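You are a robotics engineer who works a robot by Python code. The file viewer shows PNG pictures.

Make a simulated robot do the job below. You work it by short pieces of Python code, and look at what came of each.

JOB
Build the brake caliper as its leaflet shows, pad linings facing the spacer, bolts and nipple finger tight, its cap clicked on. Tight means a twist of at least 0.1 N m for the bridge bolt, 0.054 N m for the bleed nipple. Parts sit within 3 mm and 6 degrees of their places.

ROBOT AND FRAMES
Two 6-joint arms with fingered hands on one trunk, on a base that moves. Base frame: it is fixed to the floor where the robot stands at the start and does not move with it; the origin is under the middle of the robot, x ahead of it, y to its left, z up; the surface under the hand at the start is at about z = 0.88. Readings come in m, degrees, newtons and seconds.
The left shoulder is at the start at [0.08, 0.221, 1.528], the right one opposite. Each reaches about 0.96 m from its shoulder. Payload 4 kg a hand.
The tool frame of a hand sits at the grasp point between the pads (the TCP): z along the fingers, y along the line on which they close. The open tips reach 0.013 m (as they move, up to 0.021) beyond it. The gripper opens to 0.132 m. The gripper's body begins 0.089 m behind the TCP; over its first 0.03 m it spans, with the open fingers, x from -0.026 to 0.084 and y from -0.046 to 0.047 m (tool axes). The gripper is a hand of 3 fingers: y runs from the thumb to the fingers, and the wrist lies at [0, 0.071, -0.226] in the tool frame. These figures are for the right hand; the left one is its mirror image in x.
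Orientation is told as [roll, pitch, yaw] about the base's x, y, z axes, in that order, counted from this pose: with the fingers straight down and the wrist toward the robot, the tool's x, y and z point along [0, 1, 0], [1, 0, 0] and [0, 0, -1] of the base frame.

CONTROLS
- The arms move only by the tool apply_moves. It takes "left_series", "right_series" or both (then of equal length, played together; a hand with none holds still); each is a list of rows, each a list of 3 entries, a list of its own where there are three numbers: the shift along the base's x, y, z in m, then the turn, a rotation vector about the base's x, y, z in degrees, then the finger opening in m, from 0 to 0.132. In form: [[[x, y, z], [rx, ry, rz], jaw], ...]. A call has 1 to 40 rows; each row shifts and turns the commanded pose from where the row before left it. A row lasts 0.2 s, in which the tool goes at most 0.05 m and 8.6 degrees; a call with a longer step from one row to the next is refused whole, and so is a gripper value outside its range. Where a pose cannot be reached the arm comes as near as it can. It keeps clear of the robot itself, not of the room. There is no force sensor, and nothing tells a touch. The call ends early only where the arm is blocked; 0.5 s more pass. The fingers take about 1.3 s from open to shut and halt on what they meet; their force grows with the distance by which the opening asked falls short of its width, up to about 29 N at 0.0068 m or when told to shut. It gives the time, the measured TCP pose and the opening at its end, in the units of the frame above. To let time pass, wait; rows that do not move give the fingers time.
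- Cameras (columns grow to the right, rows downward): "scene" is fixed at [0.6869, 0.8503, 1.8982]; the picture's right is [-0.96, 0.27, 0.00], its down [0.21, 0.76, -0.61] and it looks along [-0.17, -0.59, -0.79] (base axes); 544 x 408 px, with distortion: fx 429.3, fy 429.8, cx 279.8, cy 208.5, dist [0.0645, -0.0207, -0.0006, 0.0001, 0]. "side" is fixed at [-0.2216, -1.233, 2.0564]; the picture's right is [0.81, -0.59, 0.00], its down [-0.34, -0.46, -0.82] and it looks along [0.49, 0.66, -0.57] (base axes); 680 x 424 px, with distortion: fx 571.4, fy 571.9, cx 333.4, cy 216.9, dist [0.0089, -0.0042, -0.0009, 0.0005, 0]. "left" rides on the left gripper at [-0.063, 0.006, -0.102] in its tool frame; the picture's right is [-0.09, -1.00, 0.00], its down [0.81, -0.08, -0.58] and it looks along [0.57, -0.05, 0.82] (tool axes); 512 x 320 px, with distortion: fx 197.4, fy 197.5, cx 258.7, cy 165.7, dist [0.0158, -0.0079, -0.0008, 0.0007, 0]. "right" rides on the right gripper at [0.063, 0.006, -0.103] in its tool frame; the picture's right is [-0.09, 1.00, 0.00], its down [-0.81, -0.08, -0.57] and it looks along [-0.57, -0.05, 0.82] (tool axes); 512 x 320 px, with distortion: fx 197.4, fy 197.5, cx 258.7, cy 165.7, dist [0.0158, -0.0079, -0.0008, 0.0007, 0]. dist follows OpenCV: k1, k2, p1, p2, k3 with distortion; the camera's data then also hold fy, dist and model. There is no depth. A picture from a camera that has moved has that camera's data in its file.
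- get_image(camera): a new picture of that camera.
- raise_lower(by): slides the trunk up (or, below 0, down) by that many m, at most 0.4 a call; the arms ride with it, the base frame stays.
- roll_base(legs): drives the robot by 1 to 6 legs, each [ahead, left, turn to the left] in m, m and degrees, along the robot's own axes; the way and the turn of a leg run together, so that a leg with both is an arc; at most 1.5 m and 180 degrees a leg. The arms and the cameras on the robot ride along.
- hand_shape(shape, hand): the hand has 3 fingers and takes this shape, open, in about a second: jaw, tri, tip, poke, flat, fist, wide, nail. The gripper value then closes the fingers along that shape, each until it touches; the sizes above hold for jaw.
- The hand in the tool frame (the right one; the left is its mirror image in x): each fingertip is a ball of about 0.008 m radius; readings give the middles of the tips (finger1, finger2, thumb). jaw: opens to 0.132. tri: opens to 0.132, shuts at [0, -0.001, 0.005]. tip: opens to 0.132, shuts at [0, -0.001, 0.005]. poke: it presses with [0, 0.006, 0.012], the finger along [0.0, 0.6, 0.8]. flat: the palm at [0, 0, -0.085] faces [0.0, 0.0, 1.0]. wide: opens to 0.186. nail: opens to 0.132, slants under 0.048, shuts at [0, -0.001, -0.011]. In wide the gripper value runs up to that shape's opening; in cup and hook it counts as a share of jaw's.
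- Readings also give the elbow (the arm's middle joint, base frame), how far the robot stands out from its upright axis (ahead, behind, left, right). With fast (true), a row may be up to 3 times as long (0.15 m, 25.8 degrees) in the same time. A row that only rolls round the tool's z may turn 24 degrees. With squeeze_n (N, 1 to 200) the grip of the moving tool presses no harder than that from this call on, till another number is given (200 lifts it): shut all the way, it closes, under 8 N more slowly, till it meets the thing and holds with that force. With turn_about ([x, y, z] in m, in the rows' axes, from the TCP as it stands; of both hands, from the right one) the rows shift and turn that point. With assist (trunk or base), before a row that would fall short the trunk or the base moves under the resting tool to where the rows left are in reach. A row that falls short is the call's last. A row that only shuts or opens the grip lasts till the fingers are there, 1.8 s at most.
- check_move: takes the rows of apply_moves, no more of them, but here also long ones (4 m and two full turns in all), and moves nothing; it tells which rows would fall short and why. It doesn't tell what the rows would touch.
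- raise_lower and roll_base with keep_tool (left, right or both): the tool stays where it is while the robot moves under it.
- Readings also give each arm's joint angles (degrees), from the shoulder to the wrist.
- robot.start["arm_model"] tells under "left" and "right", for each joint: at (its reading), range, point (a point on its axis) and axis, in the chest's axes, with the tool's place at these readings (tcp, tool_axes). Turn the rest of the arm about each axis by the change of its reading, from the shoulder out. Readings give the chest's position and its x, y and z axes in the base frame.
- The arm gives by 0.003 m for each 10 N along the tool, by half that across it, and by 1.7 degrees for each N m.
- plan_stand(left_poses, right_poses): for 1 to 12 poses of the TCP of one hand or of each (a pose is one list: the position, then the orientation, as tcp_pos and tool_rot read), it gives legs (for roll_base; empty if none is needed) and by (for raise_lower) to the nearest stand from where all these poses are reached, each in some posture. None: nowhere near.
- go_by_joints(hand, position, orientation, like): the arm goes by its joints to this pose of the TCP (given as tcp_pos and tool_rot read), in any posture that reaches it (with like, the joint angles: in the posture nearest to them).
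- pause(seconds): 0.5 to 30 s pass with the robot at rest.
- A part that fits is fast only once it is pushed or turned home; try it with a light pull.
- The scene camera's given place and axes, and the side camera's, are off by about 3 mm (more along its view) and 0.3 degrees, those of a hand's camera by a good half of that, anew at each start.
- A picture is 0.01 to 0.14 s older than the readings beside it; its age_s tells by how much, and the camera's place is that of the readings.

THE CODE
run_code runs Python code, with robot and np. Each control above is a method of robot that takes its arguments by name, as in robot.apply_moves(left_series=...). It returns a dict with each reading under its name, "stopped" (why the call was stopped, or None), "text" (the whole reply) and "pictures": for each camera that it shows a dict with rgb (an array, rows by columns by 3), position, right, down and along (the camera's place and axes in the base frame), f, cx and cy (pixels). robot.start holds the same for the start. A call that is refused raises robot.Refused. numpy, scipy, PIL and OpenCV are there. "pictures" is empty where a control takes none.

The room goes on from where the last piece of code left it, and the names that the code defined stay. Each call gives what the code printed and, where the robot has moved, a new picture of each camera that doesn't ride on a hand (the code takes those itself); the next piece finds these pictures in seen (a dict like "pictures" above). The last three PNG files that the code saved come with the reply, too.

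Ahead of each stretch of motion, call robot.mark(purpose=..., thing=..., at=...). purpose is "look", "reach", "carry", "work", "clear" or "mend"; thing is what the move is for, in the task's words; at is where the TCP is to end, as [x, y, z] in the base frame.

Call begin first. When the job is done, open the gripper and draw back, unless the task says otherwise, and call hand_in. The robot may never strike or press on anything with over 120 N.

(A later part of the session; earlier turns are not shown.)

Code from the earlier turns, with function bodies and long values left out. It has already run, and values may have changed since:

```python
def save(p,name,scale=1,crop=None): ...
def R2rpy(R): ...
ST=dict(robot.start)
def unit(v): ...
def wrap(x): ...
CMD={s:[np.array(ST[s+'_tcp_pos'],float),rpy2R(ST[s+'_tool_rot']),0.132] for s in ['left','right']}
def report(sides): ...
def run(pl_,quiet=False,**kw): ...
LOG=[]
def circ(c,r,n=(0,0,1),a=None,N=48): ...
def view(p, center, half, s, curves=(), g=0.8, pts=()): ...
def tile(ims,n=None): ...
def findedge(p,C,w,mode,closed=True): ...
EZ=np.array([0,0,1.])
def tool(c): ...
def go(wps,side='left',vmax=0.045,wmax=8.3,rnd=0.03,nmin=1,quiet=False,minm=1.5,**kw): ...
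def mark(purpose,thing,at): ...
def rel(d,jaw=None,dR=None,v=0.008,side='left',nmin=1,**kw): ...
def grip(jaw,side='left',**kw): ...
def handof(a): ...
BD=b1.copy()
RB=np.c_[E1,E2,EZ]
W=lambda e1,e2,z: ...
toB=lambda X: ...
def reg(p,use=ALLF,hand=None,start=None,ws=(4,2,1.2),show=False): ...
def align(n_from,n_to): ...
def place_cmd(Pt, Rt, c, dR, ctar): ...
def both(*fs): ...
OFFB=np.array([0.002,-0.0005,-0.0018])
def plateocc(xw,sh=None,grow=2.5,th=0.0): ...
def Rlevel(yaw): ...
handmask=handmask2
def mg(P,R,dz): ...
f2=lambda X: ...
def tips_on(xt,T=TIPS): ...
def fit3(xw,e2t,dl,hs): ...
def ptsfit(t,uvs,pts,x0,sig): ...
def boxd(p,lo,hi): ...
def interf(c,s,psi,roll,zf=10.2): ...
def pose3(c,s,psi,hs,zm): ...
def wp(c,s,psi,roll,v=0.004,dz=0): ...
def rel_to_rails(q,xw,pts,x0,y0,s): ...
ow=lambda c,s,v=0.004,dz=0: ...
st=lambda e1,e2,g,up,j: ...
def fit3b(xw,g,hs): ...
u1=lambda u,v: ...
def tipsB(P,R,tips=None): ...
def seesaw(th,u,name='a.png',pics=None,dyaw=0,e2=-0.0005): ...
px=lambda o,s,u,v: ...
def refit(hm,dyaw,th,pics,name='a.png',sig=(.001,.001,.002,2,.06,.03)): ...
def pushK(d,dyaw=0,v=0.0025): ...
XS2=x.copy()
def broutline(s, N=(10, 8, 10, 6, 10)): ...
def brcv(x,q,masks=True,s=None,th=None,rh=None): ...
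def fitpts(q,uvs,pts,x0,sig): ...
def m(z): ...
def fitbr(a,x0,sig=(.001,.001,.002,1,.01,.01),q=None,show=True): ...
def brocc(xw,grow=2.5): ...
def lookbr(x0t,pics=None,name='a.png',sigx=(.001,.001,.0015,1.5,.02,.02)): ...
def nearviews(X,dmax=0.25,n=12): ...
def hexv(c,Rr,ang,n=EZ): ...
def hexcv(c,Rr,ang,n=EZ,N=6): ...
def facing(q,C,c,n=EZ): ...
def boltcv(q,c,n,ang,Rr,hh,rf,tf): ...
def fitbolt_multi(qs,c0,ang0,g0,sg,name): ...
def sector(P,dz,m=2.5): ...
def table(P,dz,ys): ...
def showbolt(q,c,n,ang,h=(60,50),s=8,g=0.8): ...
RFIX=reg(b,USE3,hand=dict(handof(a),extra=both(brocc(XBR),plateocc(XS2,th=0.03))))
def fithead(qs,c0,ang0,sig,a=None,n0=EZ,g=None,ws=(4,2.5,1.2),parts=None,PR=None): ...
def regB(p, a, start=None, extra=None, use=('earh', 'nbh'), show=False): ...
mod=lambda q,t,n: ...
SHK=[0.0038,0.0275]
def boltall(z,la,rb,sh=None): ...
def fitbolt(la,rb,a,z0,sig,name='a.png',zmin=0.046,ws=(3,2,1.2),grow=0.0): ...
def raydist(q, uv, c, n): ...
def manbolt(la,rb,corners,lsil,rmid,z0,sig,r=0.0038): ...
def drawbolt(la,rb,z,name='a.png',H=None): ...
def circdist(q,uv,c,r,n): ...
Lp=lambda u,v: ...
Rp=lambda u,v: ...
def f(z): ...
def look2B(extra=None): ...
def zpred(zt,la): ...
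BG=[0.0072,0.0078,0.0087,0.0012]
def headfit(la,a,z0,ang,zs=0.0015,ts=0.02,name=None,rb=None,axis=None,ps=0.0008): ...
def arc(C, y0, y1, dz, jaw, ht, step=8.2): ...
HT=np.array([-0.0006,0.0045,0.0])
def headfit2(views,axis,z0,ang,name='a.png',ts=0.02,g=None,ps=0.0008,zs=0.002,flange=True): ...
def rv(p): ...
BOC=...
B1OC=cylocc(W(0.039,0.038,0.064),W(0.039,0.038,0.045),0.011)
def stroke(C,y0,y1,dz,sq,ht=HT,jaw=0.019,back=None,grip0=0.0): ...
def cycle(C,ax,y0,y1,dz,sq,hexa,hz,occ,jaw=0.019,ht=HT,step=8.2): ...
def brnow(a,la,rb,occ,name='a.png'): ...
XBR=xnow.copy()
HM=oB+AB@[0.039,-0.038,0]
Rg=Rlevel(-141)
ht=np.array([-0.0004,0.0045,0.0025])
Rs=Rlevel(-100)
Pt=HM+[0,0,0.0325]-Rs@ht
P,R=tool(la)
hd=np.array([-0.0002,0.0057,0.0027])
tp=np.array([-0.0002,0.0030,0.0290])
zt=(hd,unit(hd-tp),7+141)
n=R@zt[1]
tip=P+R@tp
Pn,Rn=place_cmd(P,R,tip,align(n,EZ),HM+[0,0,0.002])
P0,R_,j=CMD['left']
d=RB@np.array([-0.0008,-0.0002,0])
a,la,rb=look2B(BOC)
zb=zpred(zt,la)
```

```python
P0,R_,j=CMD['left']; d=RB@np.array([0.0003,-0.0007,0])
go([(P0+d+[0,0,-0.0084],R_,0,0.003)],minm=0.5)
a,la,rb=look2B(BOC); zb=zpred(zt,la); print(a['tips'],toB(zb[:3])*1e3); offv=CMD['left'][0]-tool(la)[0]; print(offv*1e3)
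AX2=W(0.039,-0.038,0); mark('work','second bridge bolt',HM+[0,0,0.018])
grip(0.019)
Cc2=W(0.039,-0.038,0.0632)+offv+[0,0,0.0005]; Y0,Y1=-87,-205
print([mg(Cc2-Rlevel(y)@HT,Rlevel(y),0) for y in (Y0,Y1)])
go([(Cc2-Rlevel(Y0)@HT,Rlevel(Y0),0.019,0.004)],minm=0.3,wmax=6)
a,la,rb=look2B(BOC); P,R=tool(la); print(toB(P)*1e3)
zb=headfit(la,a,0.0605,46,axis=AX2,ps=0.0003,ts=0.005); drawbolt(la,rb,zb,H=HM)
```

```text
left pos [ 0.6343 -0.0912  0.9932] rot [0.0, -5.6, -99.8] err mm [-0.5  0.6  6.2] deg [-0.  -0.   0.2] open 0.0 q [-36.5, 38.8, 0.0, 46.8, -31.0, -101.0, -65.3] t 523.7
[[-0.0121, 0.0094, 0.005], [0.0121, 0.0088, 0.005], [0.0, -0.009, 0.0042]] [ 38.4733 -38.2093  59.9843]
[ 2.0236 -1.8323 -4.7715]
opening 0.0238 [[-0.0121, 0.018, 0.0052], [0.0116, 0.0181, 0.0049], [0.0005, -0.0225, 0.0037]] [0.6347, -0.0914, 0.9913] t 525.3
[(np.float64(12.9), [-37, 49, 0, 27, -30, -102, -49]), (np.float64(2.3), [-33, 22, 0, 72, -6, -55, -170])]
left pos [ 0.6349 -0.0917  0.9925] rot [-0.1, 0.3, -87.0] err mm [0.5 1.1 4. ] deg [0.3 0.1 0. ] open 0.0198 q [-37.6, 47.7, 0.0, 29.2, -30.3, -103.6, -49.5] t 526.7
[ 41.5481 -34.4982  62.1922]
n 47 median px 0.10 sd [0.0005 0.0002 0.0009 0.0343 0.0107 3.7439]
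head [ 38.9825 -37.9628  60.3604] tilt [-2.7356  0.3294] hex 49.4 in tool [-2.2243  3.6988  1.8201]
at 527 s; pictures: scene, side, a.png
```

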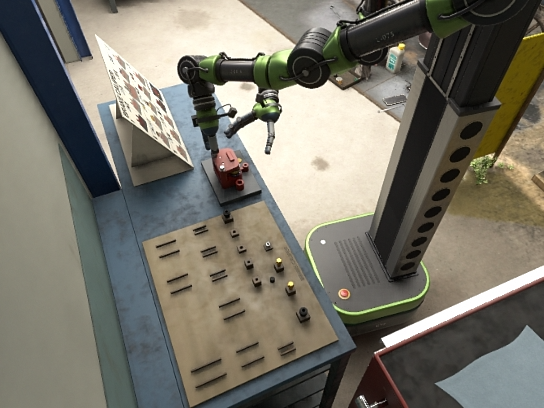

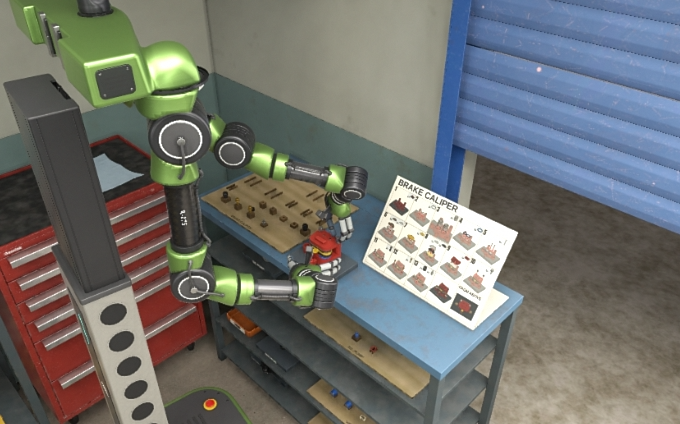

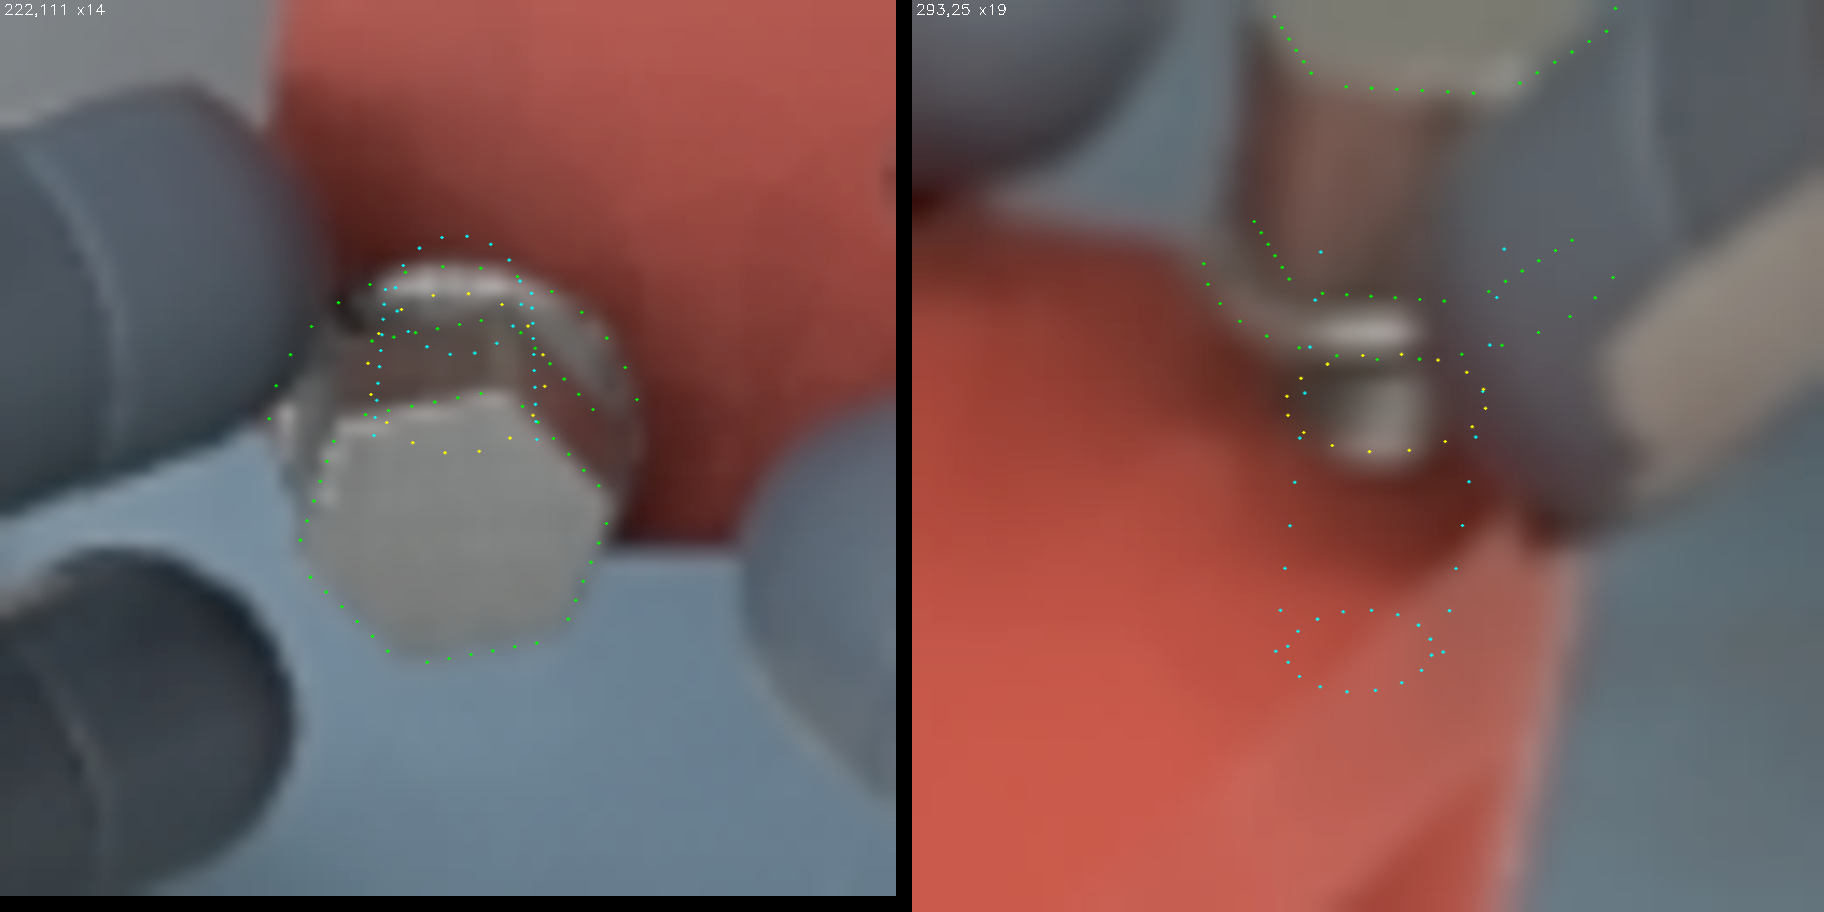

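```python
def arc2(C0,C1,y0,y1,jaw,ht,step=8.2):
    n=int(np.ceil(abs(y1-y0)/step))+1; u=np.r_[0.5,np.ones(n-2),0.5]; u=np.cumsum(u)/u.sum()
    return [[C0+(C1-C0)*t-Rlevel(y0+(y1-y0)*t)@ht,Rlevel(y0+(y1-y0)*t),jaw] for t in u]
def cyc(S,sq=14,feed=0.00042,jaw=0.019,look0=False,y1=None,step=8.2,opn=True):
    ht=S['ht']; y0=S['y0']; y1=S['y1'] if y1 is None else y1; Pc,Rc,_=CMD['left']; yc=R2rpy(Rc)[2]; yc=yc-360 if yc>0 else yc
    C1=S['C0']+(S['C1']-S['C0'])*(y1-y0)/(S['y1']-y0)-[0,0,feed]
    back=arc2(Pc+Rc@ht,S['C0'],yc,y0,jaw,ht,step=15) if abs(yc-y0)>1 else [[S['C0']-Rlevel(y0)@ht,Rlevel(y0),jaw]]
    run({'left':back},quiet=True,fast=abs(yc-y0)>1)
    if look0: s=look2B(BOC); headfit(s[1],s[0],S['hz'],S['hex'],axis=S['ax'],ps=0.0001,ts=0.002)
    run({'left':[[*back[-1][:2],0.0]]+arc2(S['C0'],C1,y0,y1,0.0,ht,step=step)},quiet=True,squeeze_n=sq); tips=ST['left_fingertips']; op=ST['left_opening']
    g=look2B(BOC); S['g']=g
    if not opn: return
    run({'left':[[*CMD['left'][:2],jaw]]},quiet=True); e=look2B(BOC); S['e']=e
    print('t',ST['time'],'held',op,np.round(np.array(tips)*1e3,1).tolist(),'tcp held',toB(tool(g[1])[0])*1e3,'open',toB(tool(e[1])[0])*1e3)
    z=hexsearch(e[1],e[0],S['ax'],S['hz']-0.0004); exp=(S['hex']+y1-y0)%60
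    print('   hex',round(z[5]%60,1),'lag behind hand',round((z[5]-exp+30)%60-30,1),'sank',round((S['hz']-(z[2]-BD[2]))*1e3,2))
    S['hex']=z[5]%60; S['hz']=z[2]-BD[2]; S['z']=z; S['C0']=S['C0']-[0,0,feed]; S['C1']=S['C1']-[0,0,feed]
def hexsearch(la,a,ax,hz):
    sc=[]
    for an in range(0,60,4):
        Cs=hexcv(ax+[0,0,hz],BG[0],an); sc.append(sum(np.sum(np.minimum(findedge(la,C,0.8,'any',False)[2],25)*handmask(la,C,a,grow=0,PR=tool(la))) for C in Cs))
    return headfit(la,a,hz,4*int(np.argmax(sc)),axis=ax,ps=0.0001,ts=0.002)
C0=Cc2+R@np.array([-0.0015,-0.0007,0])+[0,0,0.0008]
SB2=dict(ht=HT,y0=Y0,y1=Y1,C0=C0,C1=C0+np.array([0.0003,-0.0005,0.0005]),ax=AX2,hex=49.4,hz=0.0603)
for k in range(2): cyc(SB2)
def showS(S,name='a.png'):
    z=S['z']; e=S['e']; save(tile([view(e[1],z[:3]-[0,0,0.004],(30,30),14,[np.vstack(hexcv(z[:3],BG[0],z[5]))],g=0.7),view(e[2],z[:3]-[0,0,0.006],(24,20),20,[np.vstack(hexcv(z[:3],BG[0],z[5]))],g=0.6)]),name)
showS(SB2)
```

```text
t 533.3 held 0.003 [[-11.7, 7.8, 5.5], [11.7, 8.6, 4.9], [-0.1, -7.7, 2.7]] tcp held [ 43.0327 -40.013   62.614 ] open [ 42.5131 -41.8934  62.8765]
n 39 median px 0.13 sd [0.0002 0.0004 0.0007 0.004  0.004  3.8474]
head [ 38.8647 -37.9099  59.4959] tilt [ 0.0093 -0.0016] hex 0.8 in tool [-1.3219  5.2429  3.3724]
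   hex 0.8 lag behind hand 9.4 sank 0.8
t 541.9 held 0.0017 [[-11.8, 8.5, 5.4], [12.5, 8.6, 5.1], [0.5, -7.5, 3.5]] tcp held [ 42.7031 -40.0745  62.24  ] open [ 42.2323 -41.637   62.6741]
n 40 median px 0.15 sd [0.0002 0.0002 0.0005 0.0041 0.004  3.9899]
head [ 38.892  -37.946   59.3184] tilt [0.0117 0.0023] hex 4.8 in tool [-1.2379  4.831   3.3423]
   hex 4.8 lag behind hand 2.0 sank 0.18
at 542 s; pictures: scene, side, a.png
```

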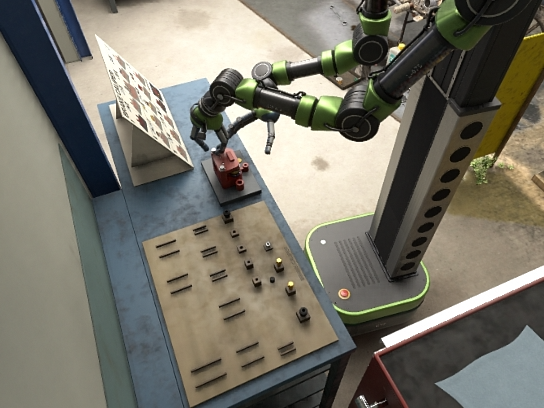

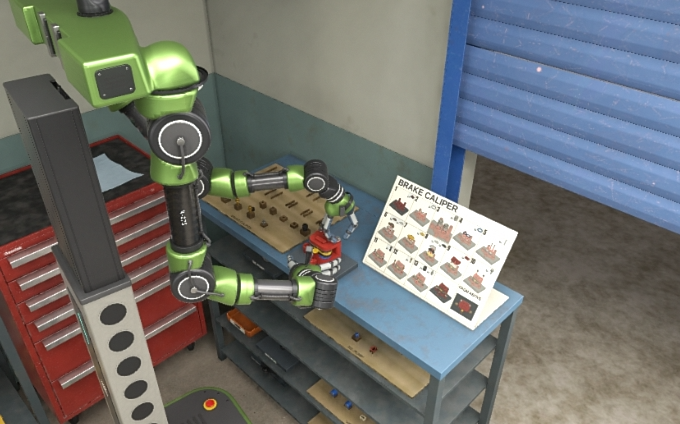

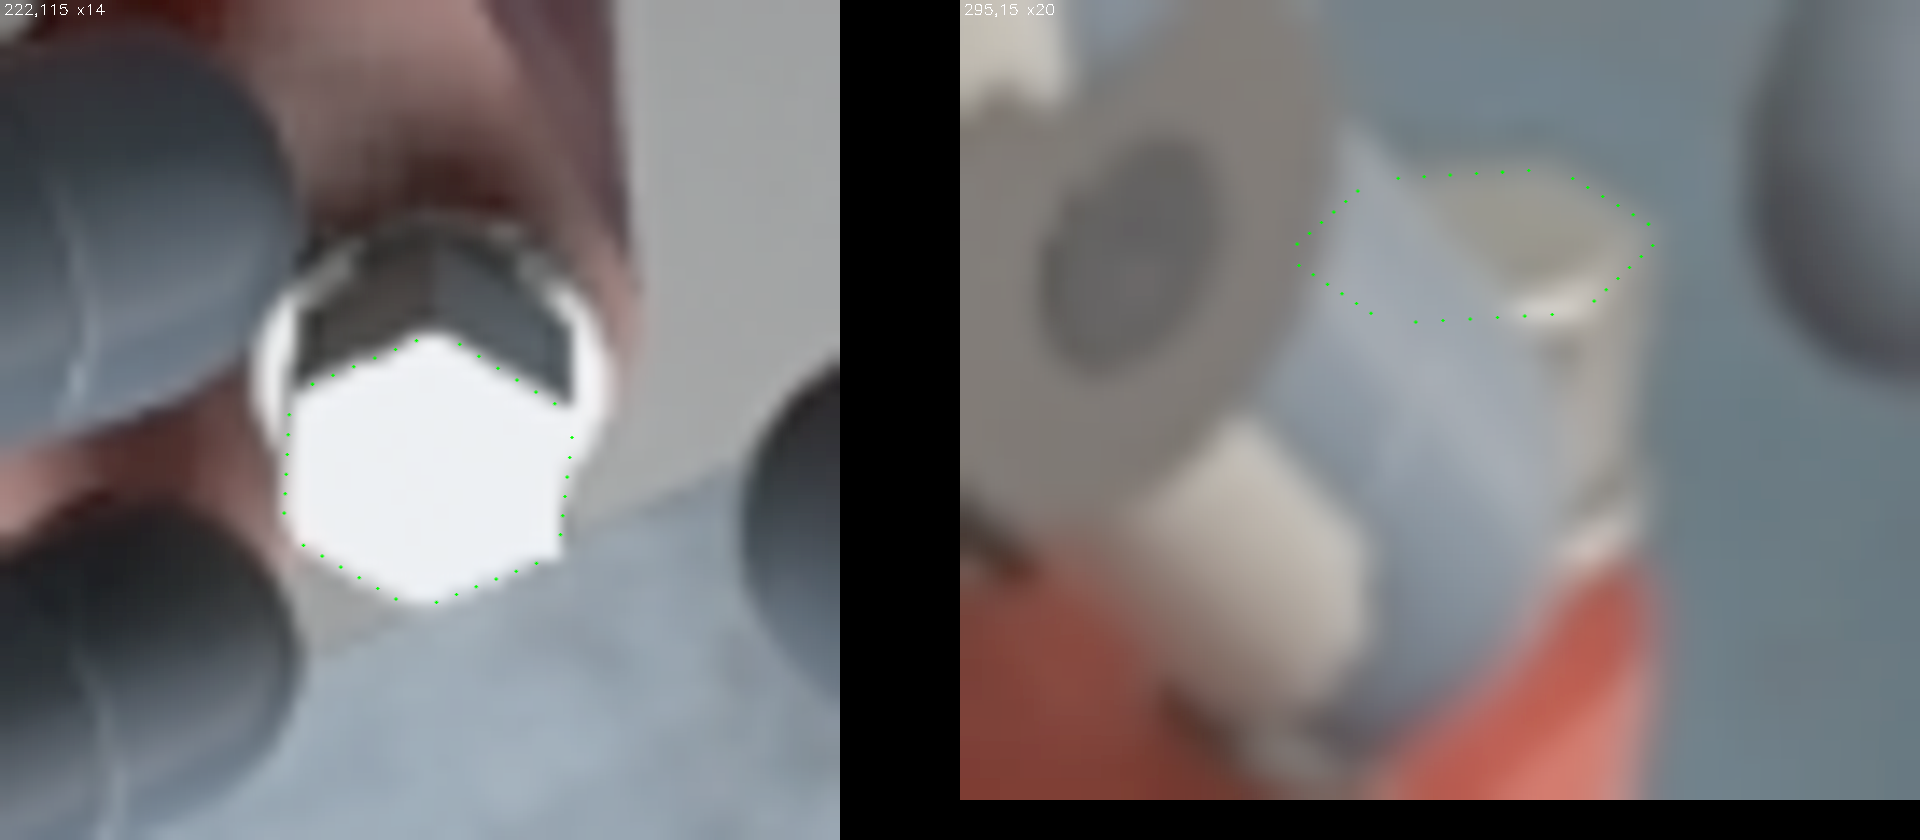

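```python
SB2['C1']=SB2['C1']+Rlevel(Y1)@np.array([-0.0005,0.0003,0])
for k in range(5): cyc(SB2,feed=0.0003)
showS(SB2)
```

```text
t 550.1 held 0.0021 [[-11.8, 9.1, 4.9], [11.6, 7.9, 5.3], [0.3, -9.2, 3.1]] tcp held [ 42.7035 -40.4287  62.0036] open [ 42.3322 -40.797   61.9209]
n 40 median px 0.11 sd [0.0002 0.0003 0.0007 0.004  0.004  3.563 ]
head [ 38.9167 -37.9203  58.7023] tilt [0.004  0.0032] hex 9.7 in tool [-0.5509  4.4338  3.2155]
   hex 9.7 lag behind hand 3.0 sank 0.62
t 558.5 held 0.0053 [[-11.7, 7.8, 3.6], [11.5, 8.7, 3.8], [0.0, -8.9, 3.0]] tcp held [ 42.494  -39.486   60.8872] open [ 41.4079 -40.7599  61.3164]
n 40 median px 0.12 sd [0.0001 0.0002 0.0004 0.004  0.004  3.8565]
head [ 39.0269 -38.0015  58.3641] tilt [-0.0017  0.0111] hex 10.0 in tool [-0.9871  3.5285  2.9273]
   hex 10.0 lag behind hand -1.7 sank 0.34
t 566.9 held 0.002 [[-12.3, 9.6, 5.3], [11.4, 8.8, 5.4], [0.3, -8.6, 3.7]] tcp held [ 43.2623 -40.785   60.6497] open [ 43.0619 -41.0651  60.5771]
n 37 median px 0.13 sd [0.0002 0.0002 0.0005 0.004  0.004  3.7761]
head [ 39.5633 -38.0624  57.4125] tilt [0.0054 0.0106] hex 12.6 in tool [-0.6057  4.5594  3.1805]
   hex 12.6 lag behind hand 0.5 sank 0.95
t 576.2 held 0.0008 [[-11.8, 13.4, 4.2], [12.5, -3.2, 1.9], [0.4, -7.2, 2.8]] tcp held [ 44.1738 -41.7222  60.5707] open [ 42.4463 -40.7553  59.6993]
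n 39 median px 0.13 sd [0.0002 0.0002 0.0004 0.0041 0.004  3.3725]
head [ 39.3236 -38.0422  56.7289] tilt [ 0.0113 -0.0015] hex 49.8 in tool [-0.5349  4.0844  2.9945]
   hex 49.8 lag behind hand -24.7 sank 0.68
t 585.3 held 0.0033 [[-11.8, 13.3, 4.5], [12.1, -3.5, 0.8], [0.3, -7.9, 3.2]] tcp held [ 43.4722 -42.7005  59.9078] open [ 41.7309 -40.9236  59.9594]
n 40 median px 0.11 sd [0.0002 0.0004 0.0007 0.004  0.004  3.6602]
head [ 39.3946 -38.1272  58.182 ] tilt [-0.0015 -0.0054] hex 47.3 in tool [-1.0398  3.4842  1.7934]
   hex 47.3 lag behind hand -4.6 sank -1.45
at 585 s; pictures: scene, side, a.png
```

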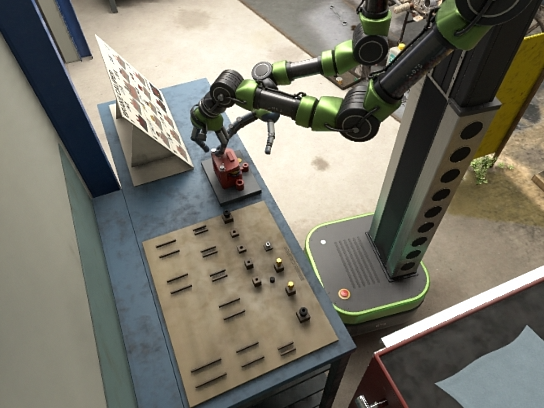

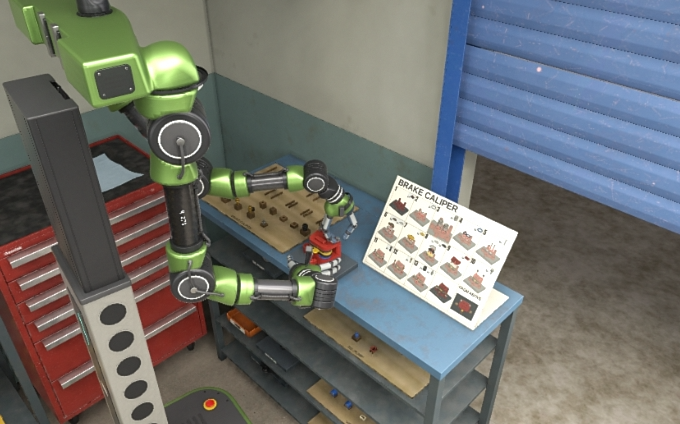

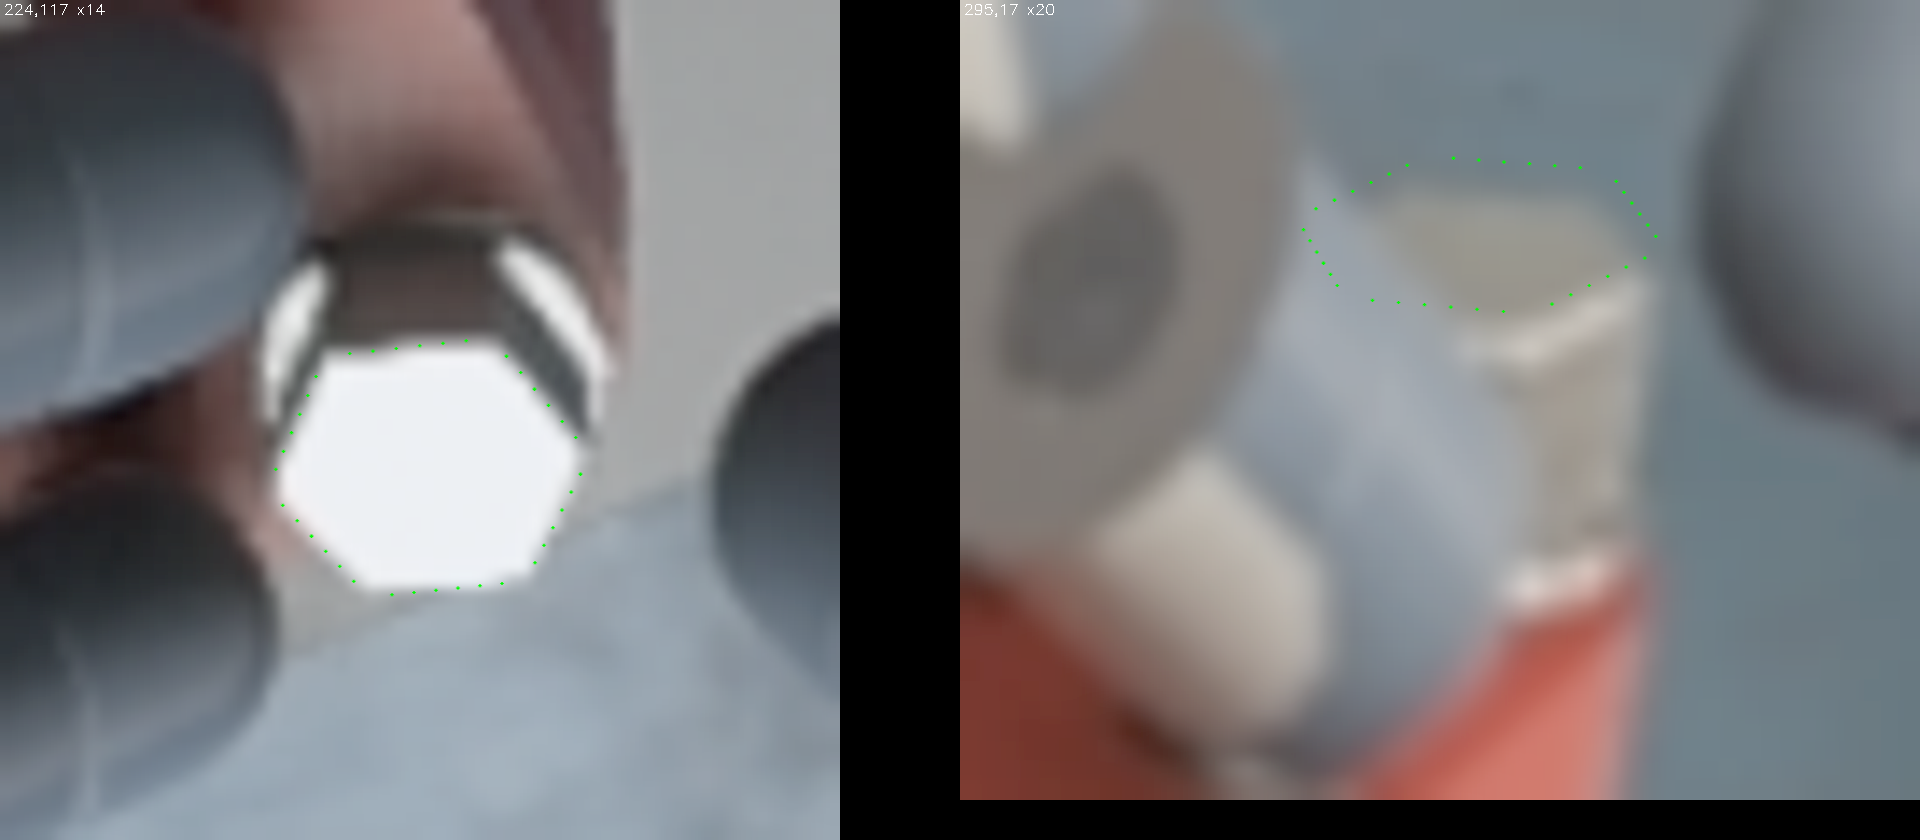

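```python
S=SB2; S['C0']=S['C0']+[0,0,0.001]; S['C1']=S['C1']+[0,0,0.001]
def windback(S,jaw=0.019):
    ht=S['ht']; Pc,Rc,_=CMD['left']; yc=R2rpy(Rc)[2]; yc=yc-360 if yc>0 else yc
    run({'left':arc2(Pc+Rc@ht,S['C0'],yc,S['y0'],jaw,ht,step=15)},quiet=True,fast=True); return look2B(BOC)
s=windback(S); print(toB(tool(s[1])[0])*1e3,s[0]['tips'])
z=headfit2([(S['e'][0],S['e'][1]),(s[0],s[1])],AX2,0.057,47.5,ts=0.003,name='b.png')
first=[p for p in LOG if p['side']=='right'][-16]; print(first['i'])
cv=lambda h,an:[np.vstack(hexcv(AX2+[0,0,h],BG[0],an)),circ(AX2+[0,0,h-0.009],0.0087,N=32),circ(HM,0.0087,N=32)]
save(tile([view(rv(first),AX2+[0,0,0.051],(20,20),24,cv(0.0603,49.4),g=0.6),view(s[2],AX2+[0,0,0.051],(20,20),24,cv(z[2]-BD[2],z[5]),g=0.6)]),'a.png')
```

```text
[ 51.1354 -35.6393  59.1296] [[-0.012, 0.0185, 0.0046], [0.0118, 0.0182, 0.0051], [-0.0003, -0.0188, 0.0041]]
n 87 median px 0.14 sd [0.0001 0.0001 0.0003 0.0077 0.0066 2.5458]
head [ 39.2319 -38.4534  57.5816] tilt [-0.079  -0.0387] hex 46.7 in tool [-11.5543   4.0849   1.3489]
391
at 588 s; pictures: scene, side, b.png, a.png
```

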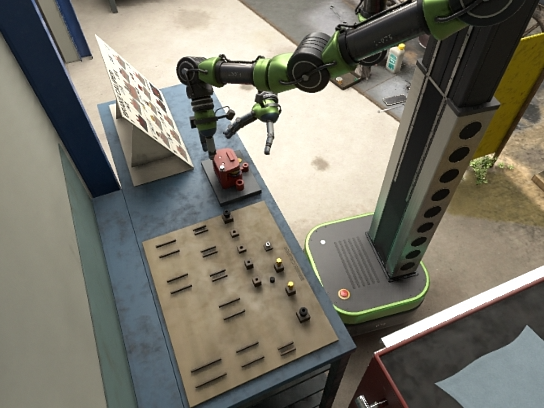

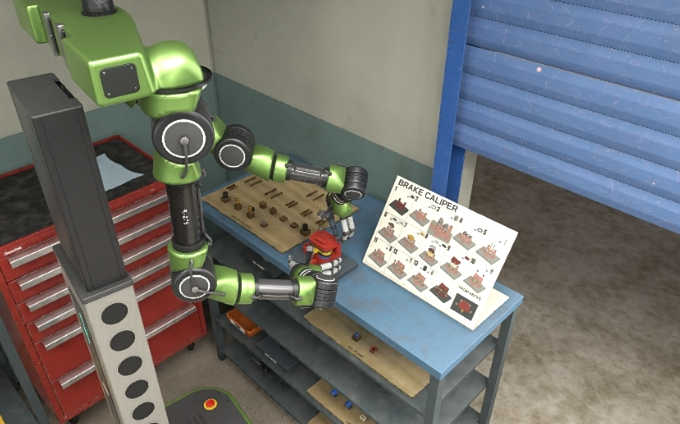

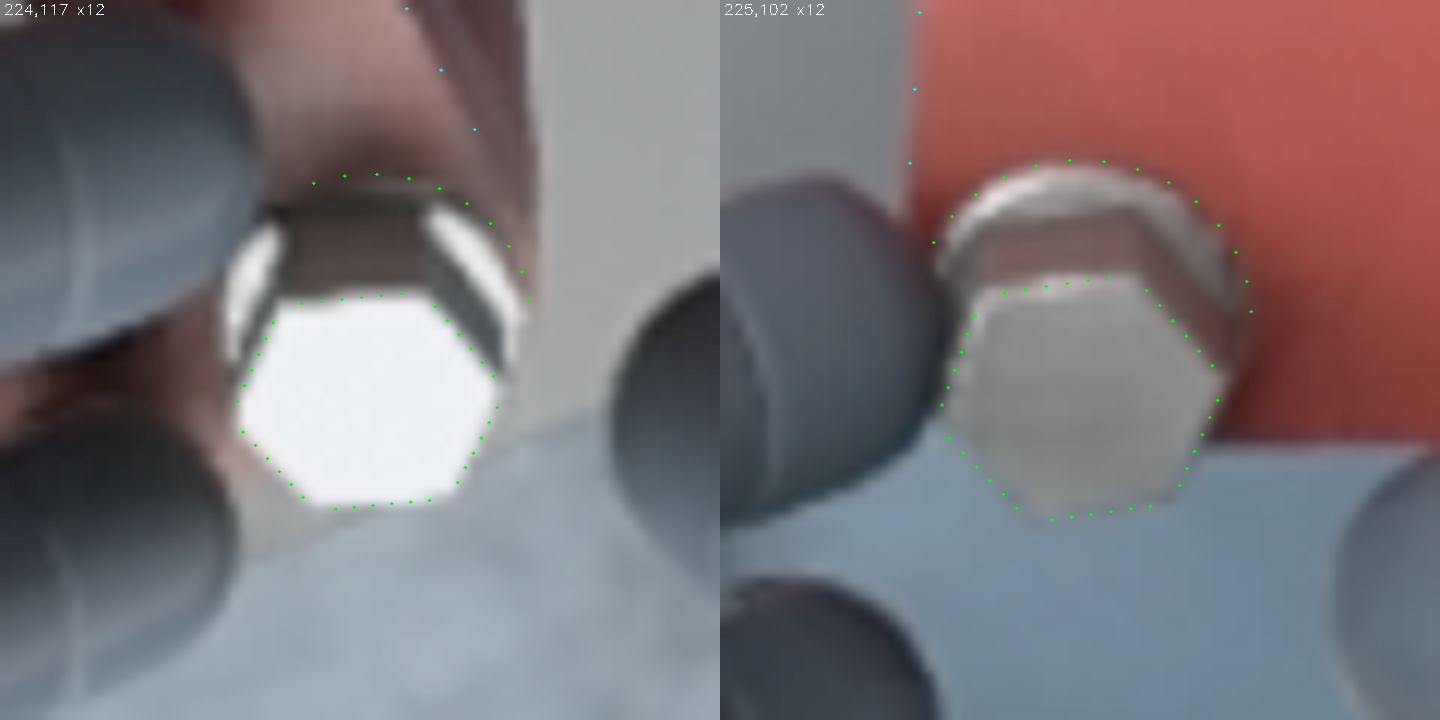

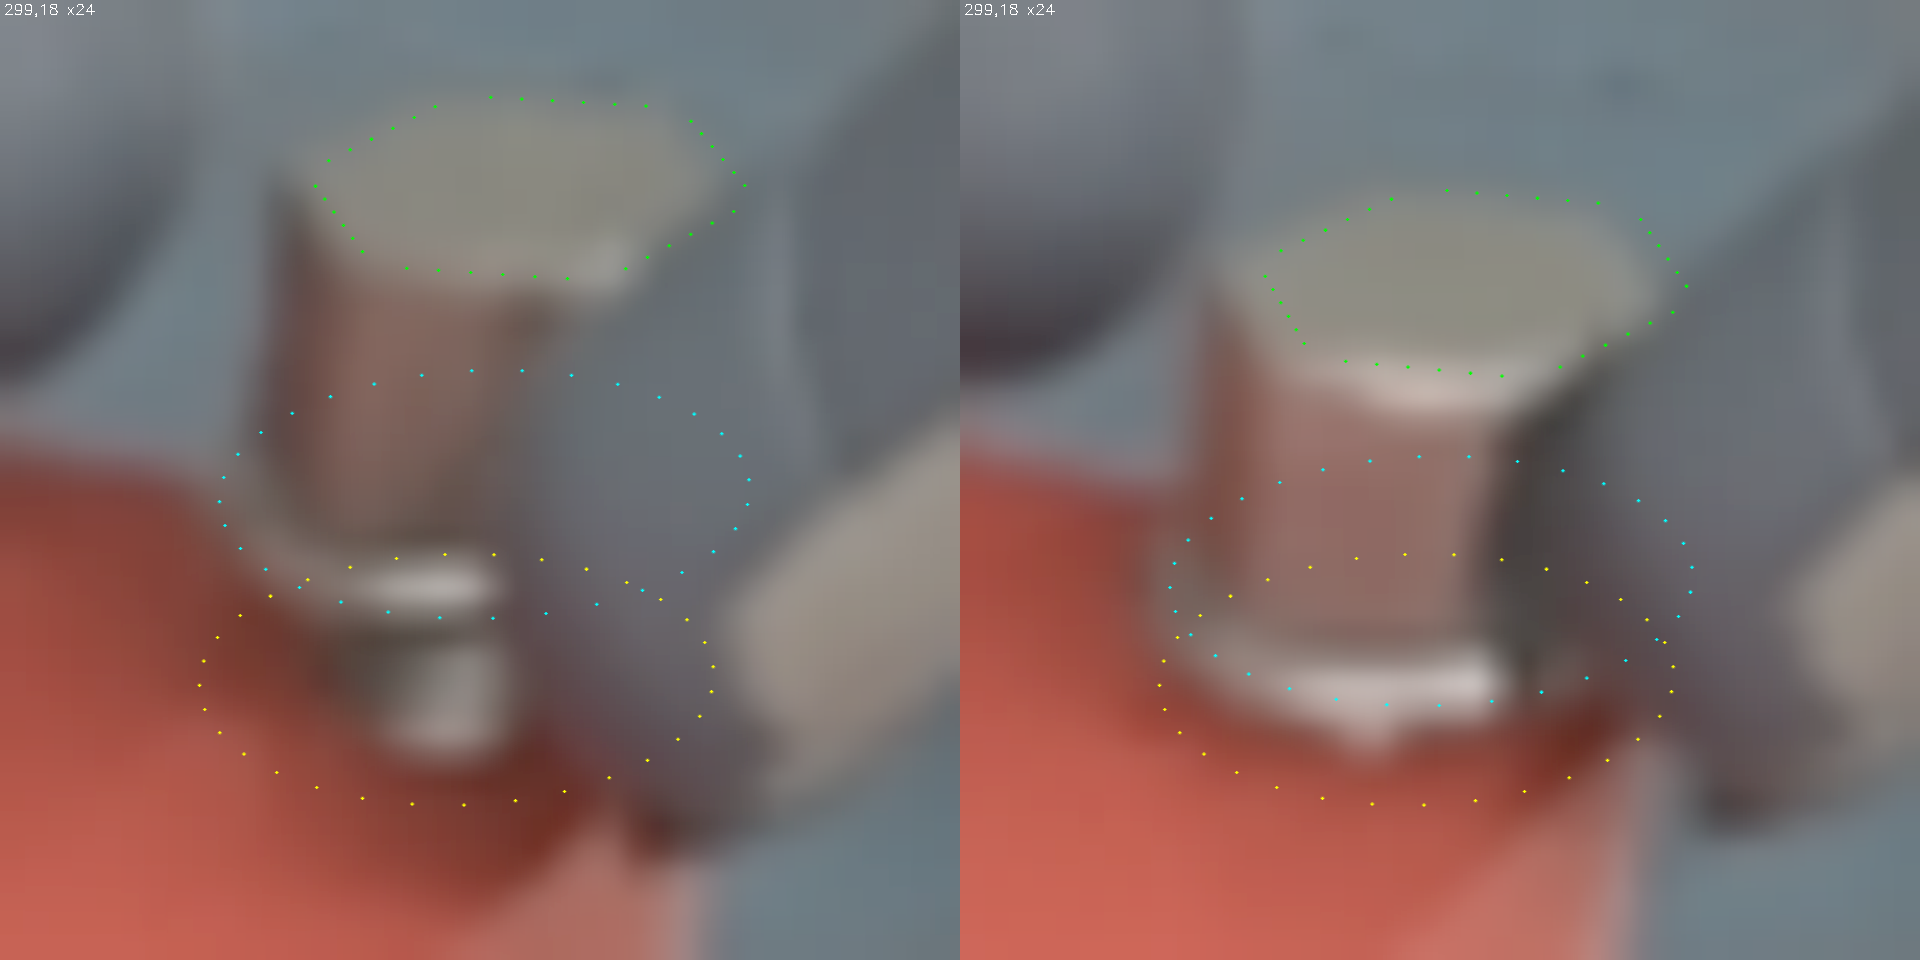

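```python
report(['left']); print(ST['chest position'],ST['text'][:600])
print(CMD['left'][0],tool(s[1])[0],s[1]['corr']*1e3)
print(mg(CMD['left'][0],CMD['left'][1],0))
for p in LOG[392:]:
    if p['side']=='left': print(p['i'],np.round((p['tcp'][0]-p['cmd'][0])*1e3,1),np.round(R2rpy(p['tcp'][1]),1))
```

```text
left pos [ 0.6452 -0.0916  0.9909] rot [1.3, -0.3, -87.6] err mm [12.3  0.6  2.9] deg [-0.2 -1.3 -0.6] open 0.0193 q [-37.6, 46.3, 0.0, 32.0, -31.1, -103.3, -49.8] t 587.6
[0.0696, -0.0031, 1.5577] time: 587.6
left_tcp_pos: [0.6452, -0.0916, 0.9909]
left_tool_rot: [1.3, -0.3, -87.6]
left_opening: 0.0193
left_shape: jaw
left_fingertips: [[-0.012, 0.0185, 0.0046], [0.0118, 0.0182, 0.0051], [-0.0003, -0.0188, 0.0041]]
left_joint angles: [-37.6, 46.3, 0.0, 32.0, -31.1, -103.3, -49.8]
left_elbow: [0.3726, 0.0401, 1.323]
right_tcp_pos: [0.5242, -0.1259, 0.9657]
right_tool_rot: [69.5, 0.1, -47.2]
right_opening: 0.132
right_shape: jaw
right_fingertips: [[0.0126, 0.0741, 0.0049], [-0.012, 0.0737, 0.0041], [-0.0003, -0.0754, 0.0027]]
right_joint angles: [20.0, -10.1, 0.0, 83.6, 70.7, -99.0, -6.8]

[ 0.6329 -0.0922  0.988 ] [ 0.6437 -0.0914  0.9887] [ 0.039  -0.5242  0.3632  4.3765 -2.1129  6.8303]
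(np.float64(10.4), [-38, 45, 0, 33, -30, -105, -50])
392 [0.6 2.  3.4] [  0.   -0.1 154.8]
394 [ 1.7 -0.5  4. ] [  0.2  -0.1 154.9]
396 [1.3 3.1 2.7] [ -0.1  -0.2 154.8]
398 [ 0.2 -0.2  4.4] [  0.1   0.  154.9]
400 [0.8 1.5 1.6] [  0.4  -0.2 155. ]
402 [0.6 1.  1.7] [  0.4  -0.1 155.1]
404 [0.5 1.8 2.1] [ -0.1   0.2 154.8]
406 [-0.7  0.9  2.9] [  0.    0.2 154.9]
408 [1.1 1.2 4.3] [  0.3  -0.1 155. ]
410 [1.1 1.  4.3] [  0.2   0.  155. ]
412 [ 2.2 -0.3  3.8] [  0.1  -0.3 155.2]
414 [0.1 0.5 1.5] [  0.   -0.1 154.8]
416 [0.9 0.8 2.3] [  0.4  -0.2 155.1]
418 [0.2 1.6 1.7] [  0.2  -0.2 154.8]
420 [12.3  0.6  2.9] [  1.3  -0.3 -87.6]
at 588 s; pictures: none, as the robot has not moved
```

```python
P0,R_,j=CMD['left']
mark('mend','second bridge bolt: free the thumb nail from the bridge edge',P0+[0,0,0.004])
go([(P0+[0.0135,0,0],R_,j,0.007),(P0+[0.0135,0,0.006],R_,j,0.006),(P0+[0,0,0.006],R_,j,0.007),(P0+[0,0,0.0028],R_,j,0.004)],rnd=0.001,minm=0.5)
s=look2B(BOC); print(toB(tool(s[1])[0])*1e3,s[0]['tips'],(CMD['left'][0]-tool(s[1])[0])*1e3)
z=headfit(s[1],s[0],0.057,47,axis=AX2,ps=0.0001,ts=0.002)
xnow=brnow(s[0],s[1],s[2],BOC)
```

```text
left pos [ 0.6327 -0.0926  0.9924] rot [0.0, 0.1, -87.2] err mm [-0.2 -0.4  1.6] deg [ 0.1  0.  -0.2] open 0.0194 q [-37.6, 46.4, 0.0, 31.6, -30.3, -104.3, -50.2] t 589.7
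[ 40.1435 -33.786   61.9812] [[-0.012, 0.0185, 0.0046], [0.0118, 0.0182, 0.0051], [-0.0003, -0.0188, 0.0041]] [ 0.3363 -1.0215 -0.7873]
n 46 median px 0.18 sd [0.0002 0.0002 0.0005 0.0042 0.004  3.9868]
head [ 38.9735 -38.342   57.9198] tilt [-0.0216  0.0019] hex 45.7 in tool [-0.6647  4.6563  4.0618]
reg corr [-0.0329 -1.6534  0.8182  0.3181  0.1271  0.1224] [ 0.7612  0.304  -0.1775  0.4534  0.2792  0.8127]
n 94 median px 0.08 sd [0.0005 0.0004 0.0003 0.7113 0.0037 0.0055]
bolt holes [array([37.8697, 38.8463, 45.3006]), array([ 38.1861, -37.1526,  45.569 ])] yaw 0.24239272486113705
at 590 s; pictures: scene, side, a.png
```

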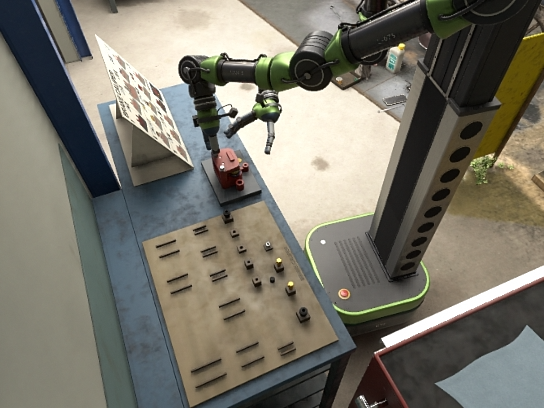

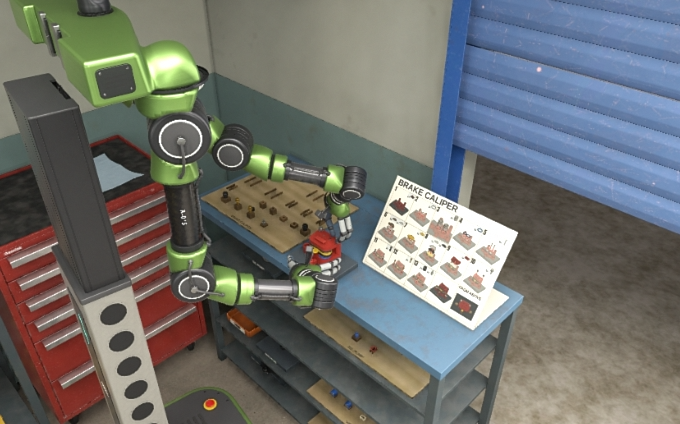

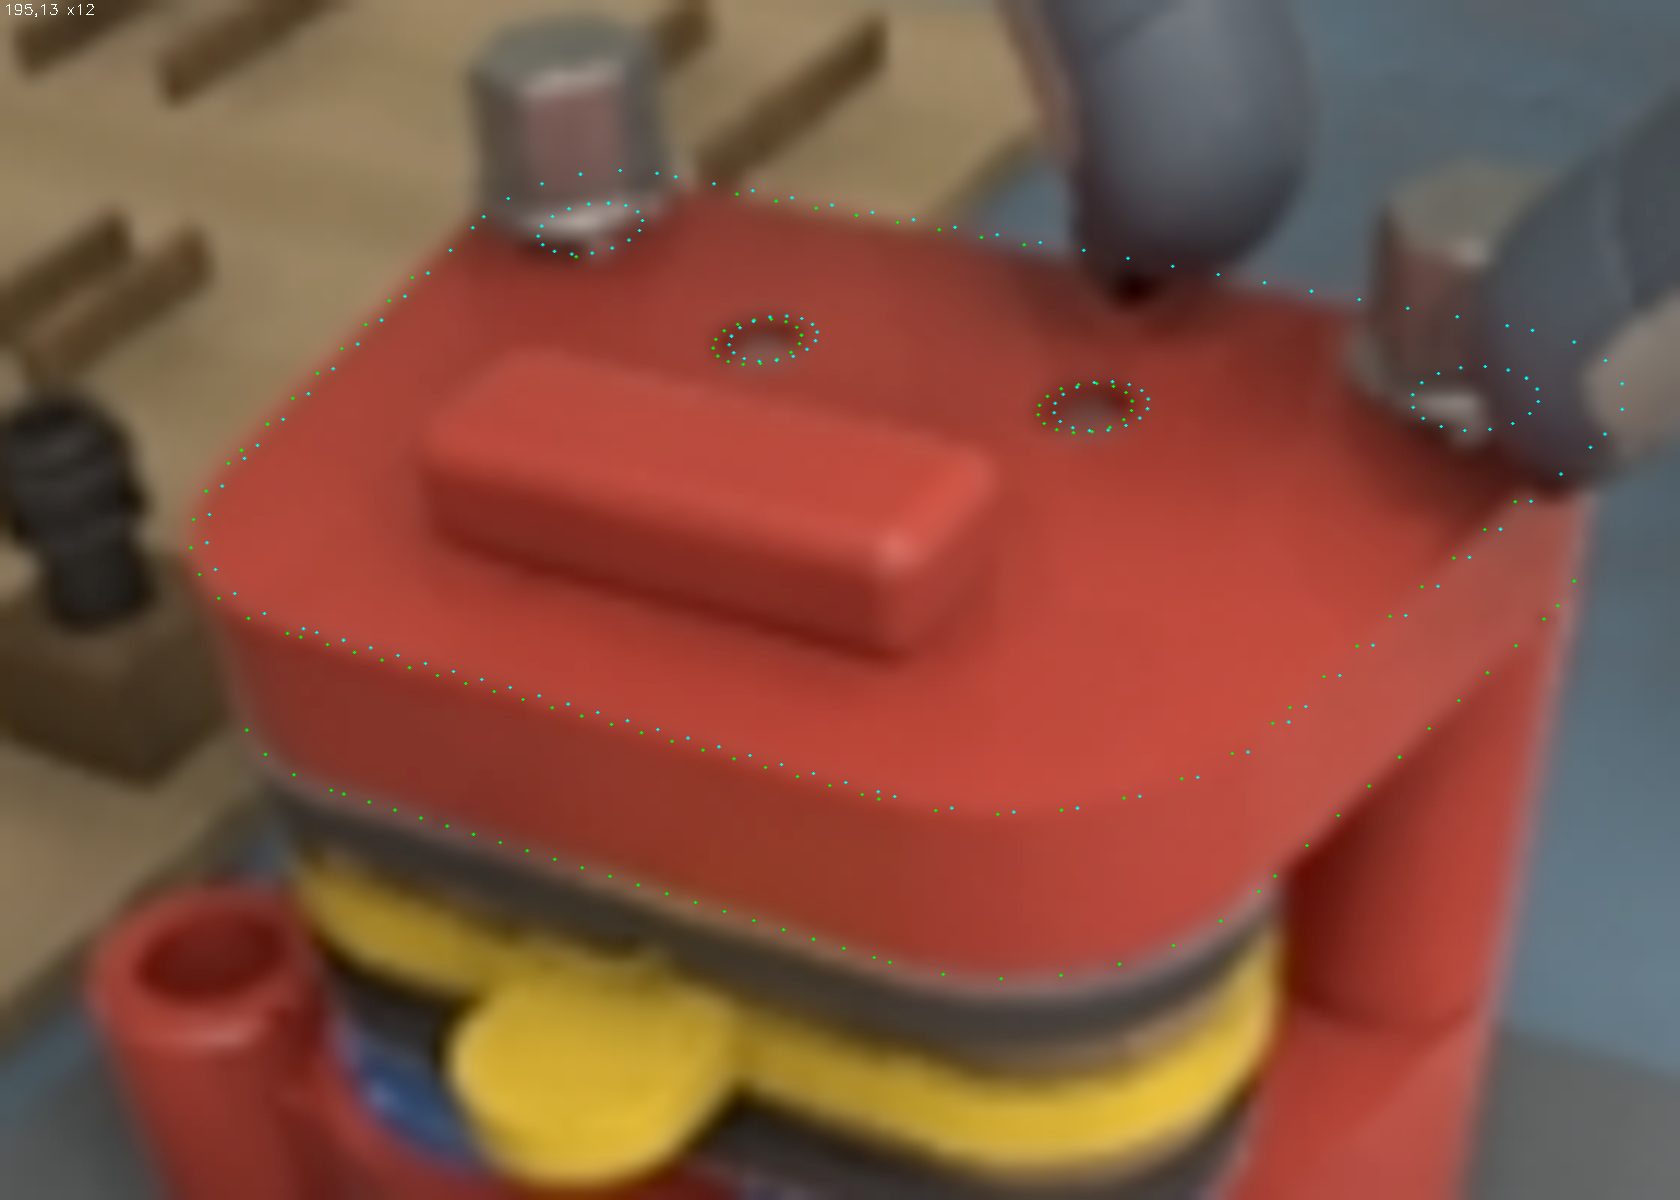

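```python
a=s[0]; H=handof(a); H['extra']=both(brocc(XBR),lambda q,C: handmask(q,C,a,grow=0.002),plateocc(XS2,th=0.03),BOC)
RFIX=reg(LOG[a['i']+1],('earh','nbh'),hand=H,start=RFIX); XBR=brnow(a,s[1],RFIX,BOC,'c.png')
def cyc(S,sq=14,jaw=0.019,y0=None,y1=None,step=8.2,press=0.0,zt=None):
    ht=S['ht']; zt=zt or S['zt']; y0=S['y0'] if y0 is None else y0; y1=S['y1'] if y1 is None else y1; Pc,Rc,_=CMD['left']; yc=R2rpy(Rc)[2]; yc=yc-360 if yc>0 else yc
    tgt=S['ax']+[0,0,zt]; off=lambda y: S['o0']+(S['o1']-S['o0'])*(y-S['y0'])/(S['y1']-S['y0'])
    if abs(yc-y0)>1:
        back=arc2(Pc+Rc@ht,tgt+off(y0),yc,y0,jaw,ht,step=15); n=len(back)
        for i,p in enumerate(back): p[0]=p[0]+[0,0,0.0025*min(1,(i+1)/1.5,(n-1-i)/2)]
        run({'left':back},quiet=True,fast=True)
    s=look2B(BOC); P,R=tool(s[1]); o=CMD['left'][0]-P; err=P+R@ht-tgt
    if np.linalg.norm(err)>0.004: print('OFF',err); raise RuntimeError('hand off')
    d=0.7*(o-off(y0)); S['o0']=S['o0']+d; S['o1']=S['o1']+d*[0,0,1]
    C0=tgt+off(y0); C1=tgt+off(y1)-[0,0,press]
    rows=arc2(C0-[0,0,press],C1,y0,y1,0.0,ht,step=step); first=[[C0-Rlevel(y0)@ht,Rlevel(y0),jaw]] if np.linalg.norm(err)>0.0009 else []
    if not first: C0=CMD['left'][0]+CMD['left'][1]@ht
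    run({'left':first+[[C0-Rlevel(y0)@ht,Rlevel(y0),0.0]]+rows},quiet=True,squeeze_n=sq); tips=ST['left_fingertips']; op=ST['left_opening']; rot=ST['left_tool_rot']
    g=look2B(BOC); S['g']=g
    up=[[CMD['left'][0]+[0,0,press],CMD['left'][1],0.0]] if press>0.0008 else []
    run({'left':up+[[CMD['left'][0]+[0,0,press],CMD['left'][1],jaw]]},quiet=True); e=look2B(BOC); S['e']=e
    P,R=tool(e[1]); S['o1']=S['o1']+0.5*(CMD['left'][0]-P-off(y1))
    print('t',ST['time'],'start err',np.round(err*1e3,1),'held',np.round(np.array(tips)*1e3,1).tolist(),'tcp z held %.1f open %.1f'%(toB(tool(g[1])[0])[2]*1e3,toB(P)[2]*1e3),'yaw err %.1f'%wrap(rot[2]-y1))
    z=hexsearch(e[1],e[0],S['ax'],S['hz']-0.0004); exp=(S['hex']+y1-y0)%60
    print('   hex',round(z[5]%60,1),'lag behind hand',round((z[5]-exp+30)%60-30,1),'sank',round((S['hz']-(z[2]-BD[2]))*1e3,2))
    S['hex']=z[5]%60; S['hz']=z[2]-BD[2]; S['z']=z
S=SB2; S.update(ht=np.array([0.0,0.0043,0]),zt=0.0614,o0=np.array([0.0003,-0.001,-0.0008]),o1=np.array([0.001,-0.0015,-0.0012]),hex=46.5,hz=0.0573)
mark('work','second bridge bolt',HM+[0,0,0.016])
for k in range(2): cyc(S)
showS(S)
```

```text
reg corr [-0.0329 -1.6534  0.8182  0.3181  0.1271  0.1224] [ 0.0718  0.0823  0.0351  0.3211 -0.2309 -0.1342]
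n 94 median px 0.09 sd [0.0005 0.0005 0.0003 0.694  0.0037 0.0051]
bolt holes [array([38.1339, 37.9059, 45.3252]), array([ 38.3644, -38.0934,  45.5659])] yaw 0.1772350586189404
t 595.5 start err [ 1.3  0.2 -0.2] held [[-12.3, 4.1, 3.2], [12.2, 4.5, 3.5], [0.3, -2.0, 1.9]] tcp z held 66.4 open 62.7 yaw err -0.5
n 41 median px 0.06 sd [0.0001 0.0002 0.0004 0.004  0.004  3.2093]
head [ 39.0302 -38.0267  57.4473] tilt [-0.0031 -0.0034] hex 38.5 in tool [-1.0839  4.303   5.264 ]
   hex 38.5 lag behind hand -10.0 sank -0.15
t 603.7 start err [-0.3 -0.3 -0.3] held [[-11.9, 4.4, 3.8], [12.0, 6.8, 4.1], [0.0, -3.6, 1.9]] tcp z held 65.8 open 61.0 yaw err 0.0
n 34 median px 0.10 sd [0.0001 0.0002 0.0004 0.004  0.004  3.5849]
head [ 38.9767 -37.9842  56.97  ] tilt [ 0.0034 -0.001 ] hex 4.5 in tool [-0.36    3.8719  4.0537]
   hex 4.5 lag behind hand 24.0 sank 0.48
at 604 s; pictures: scene, side, c.png, a.png
```

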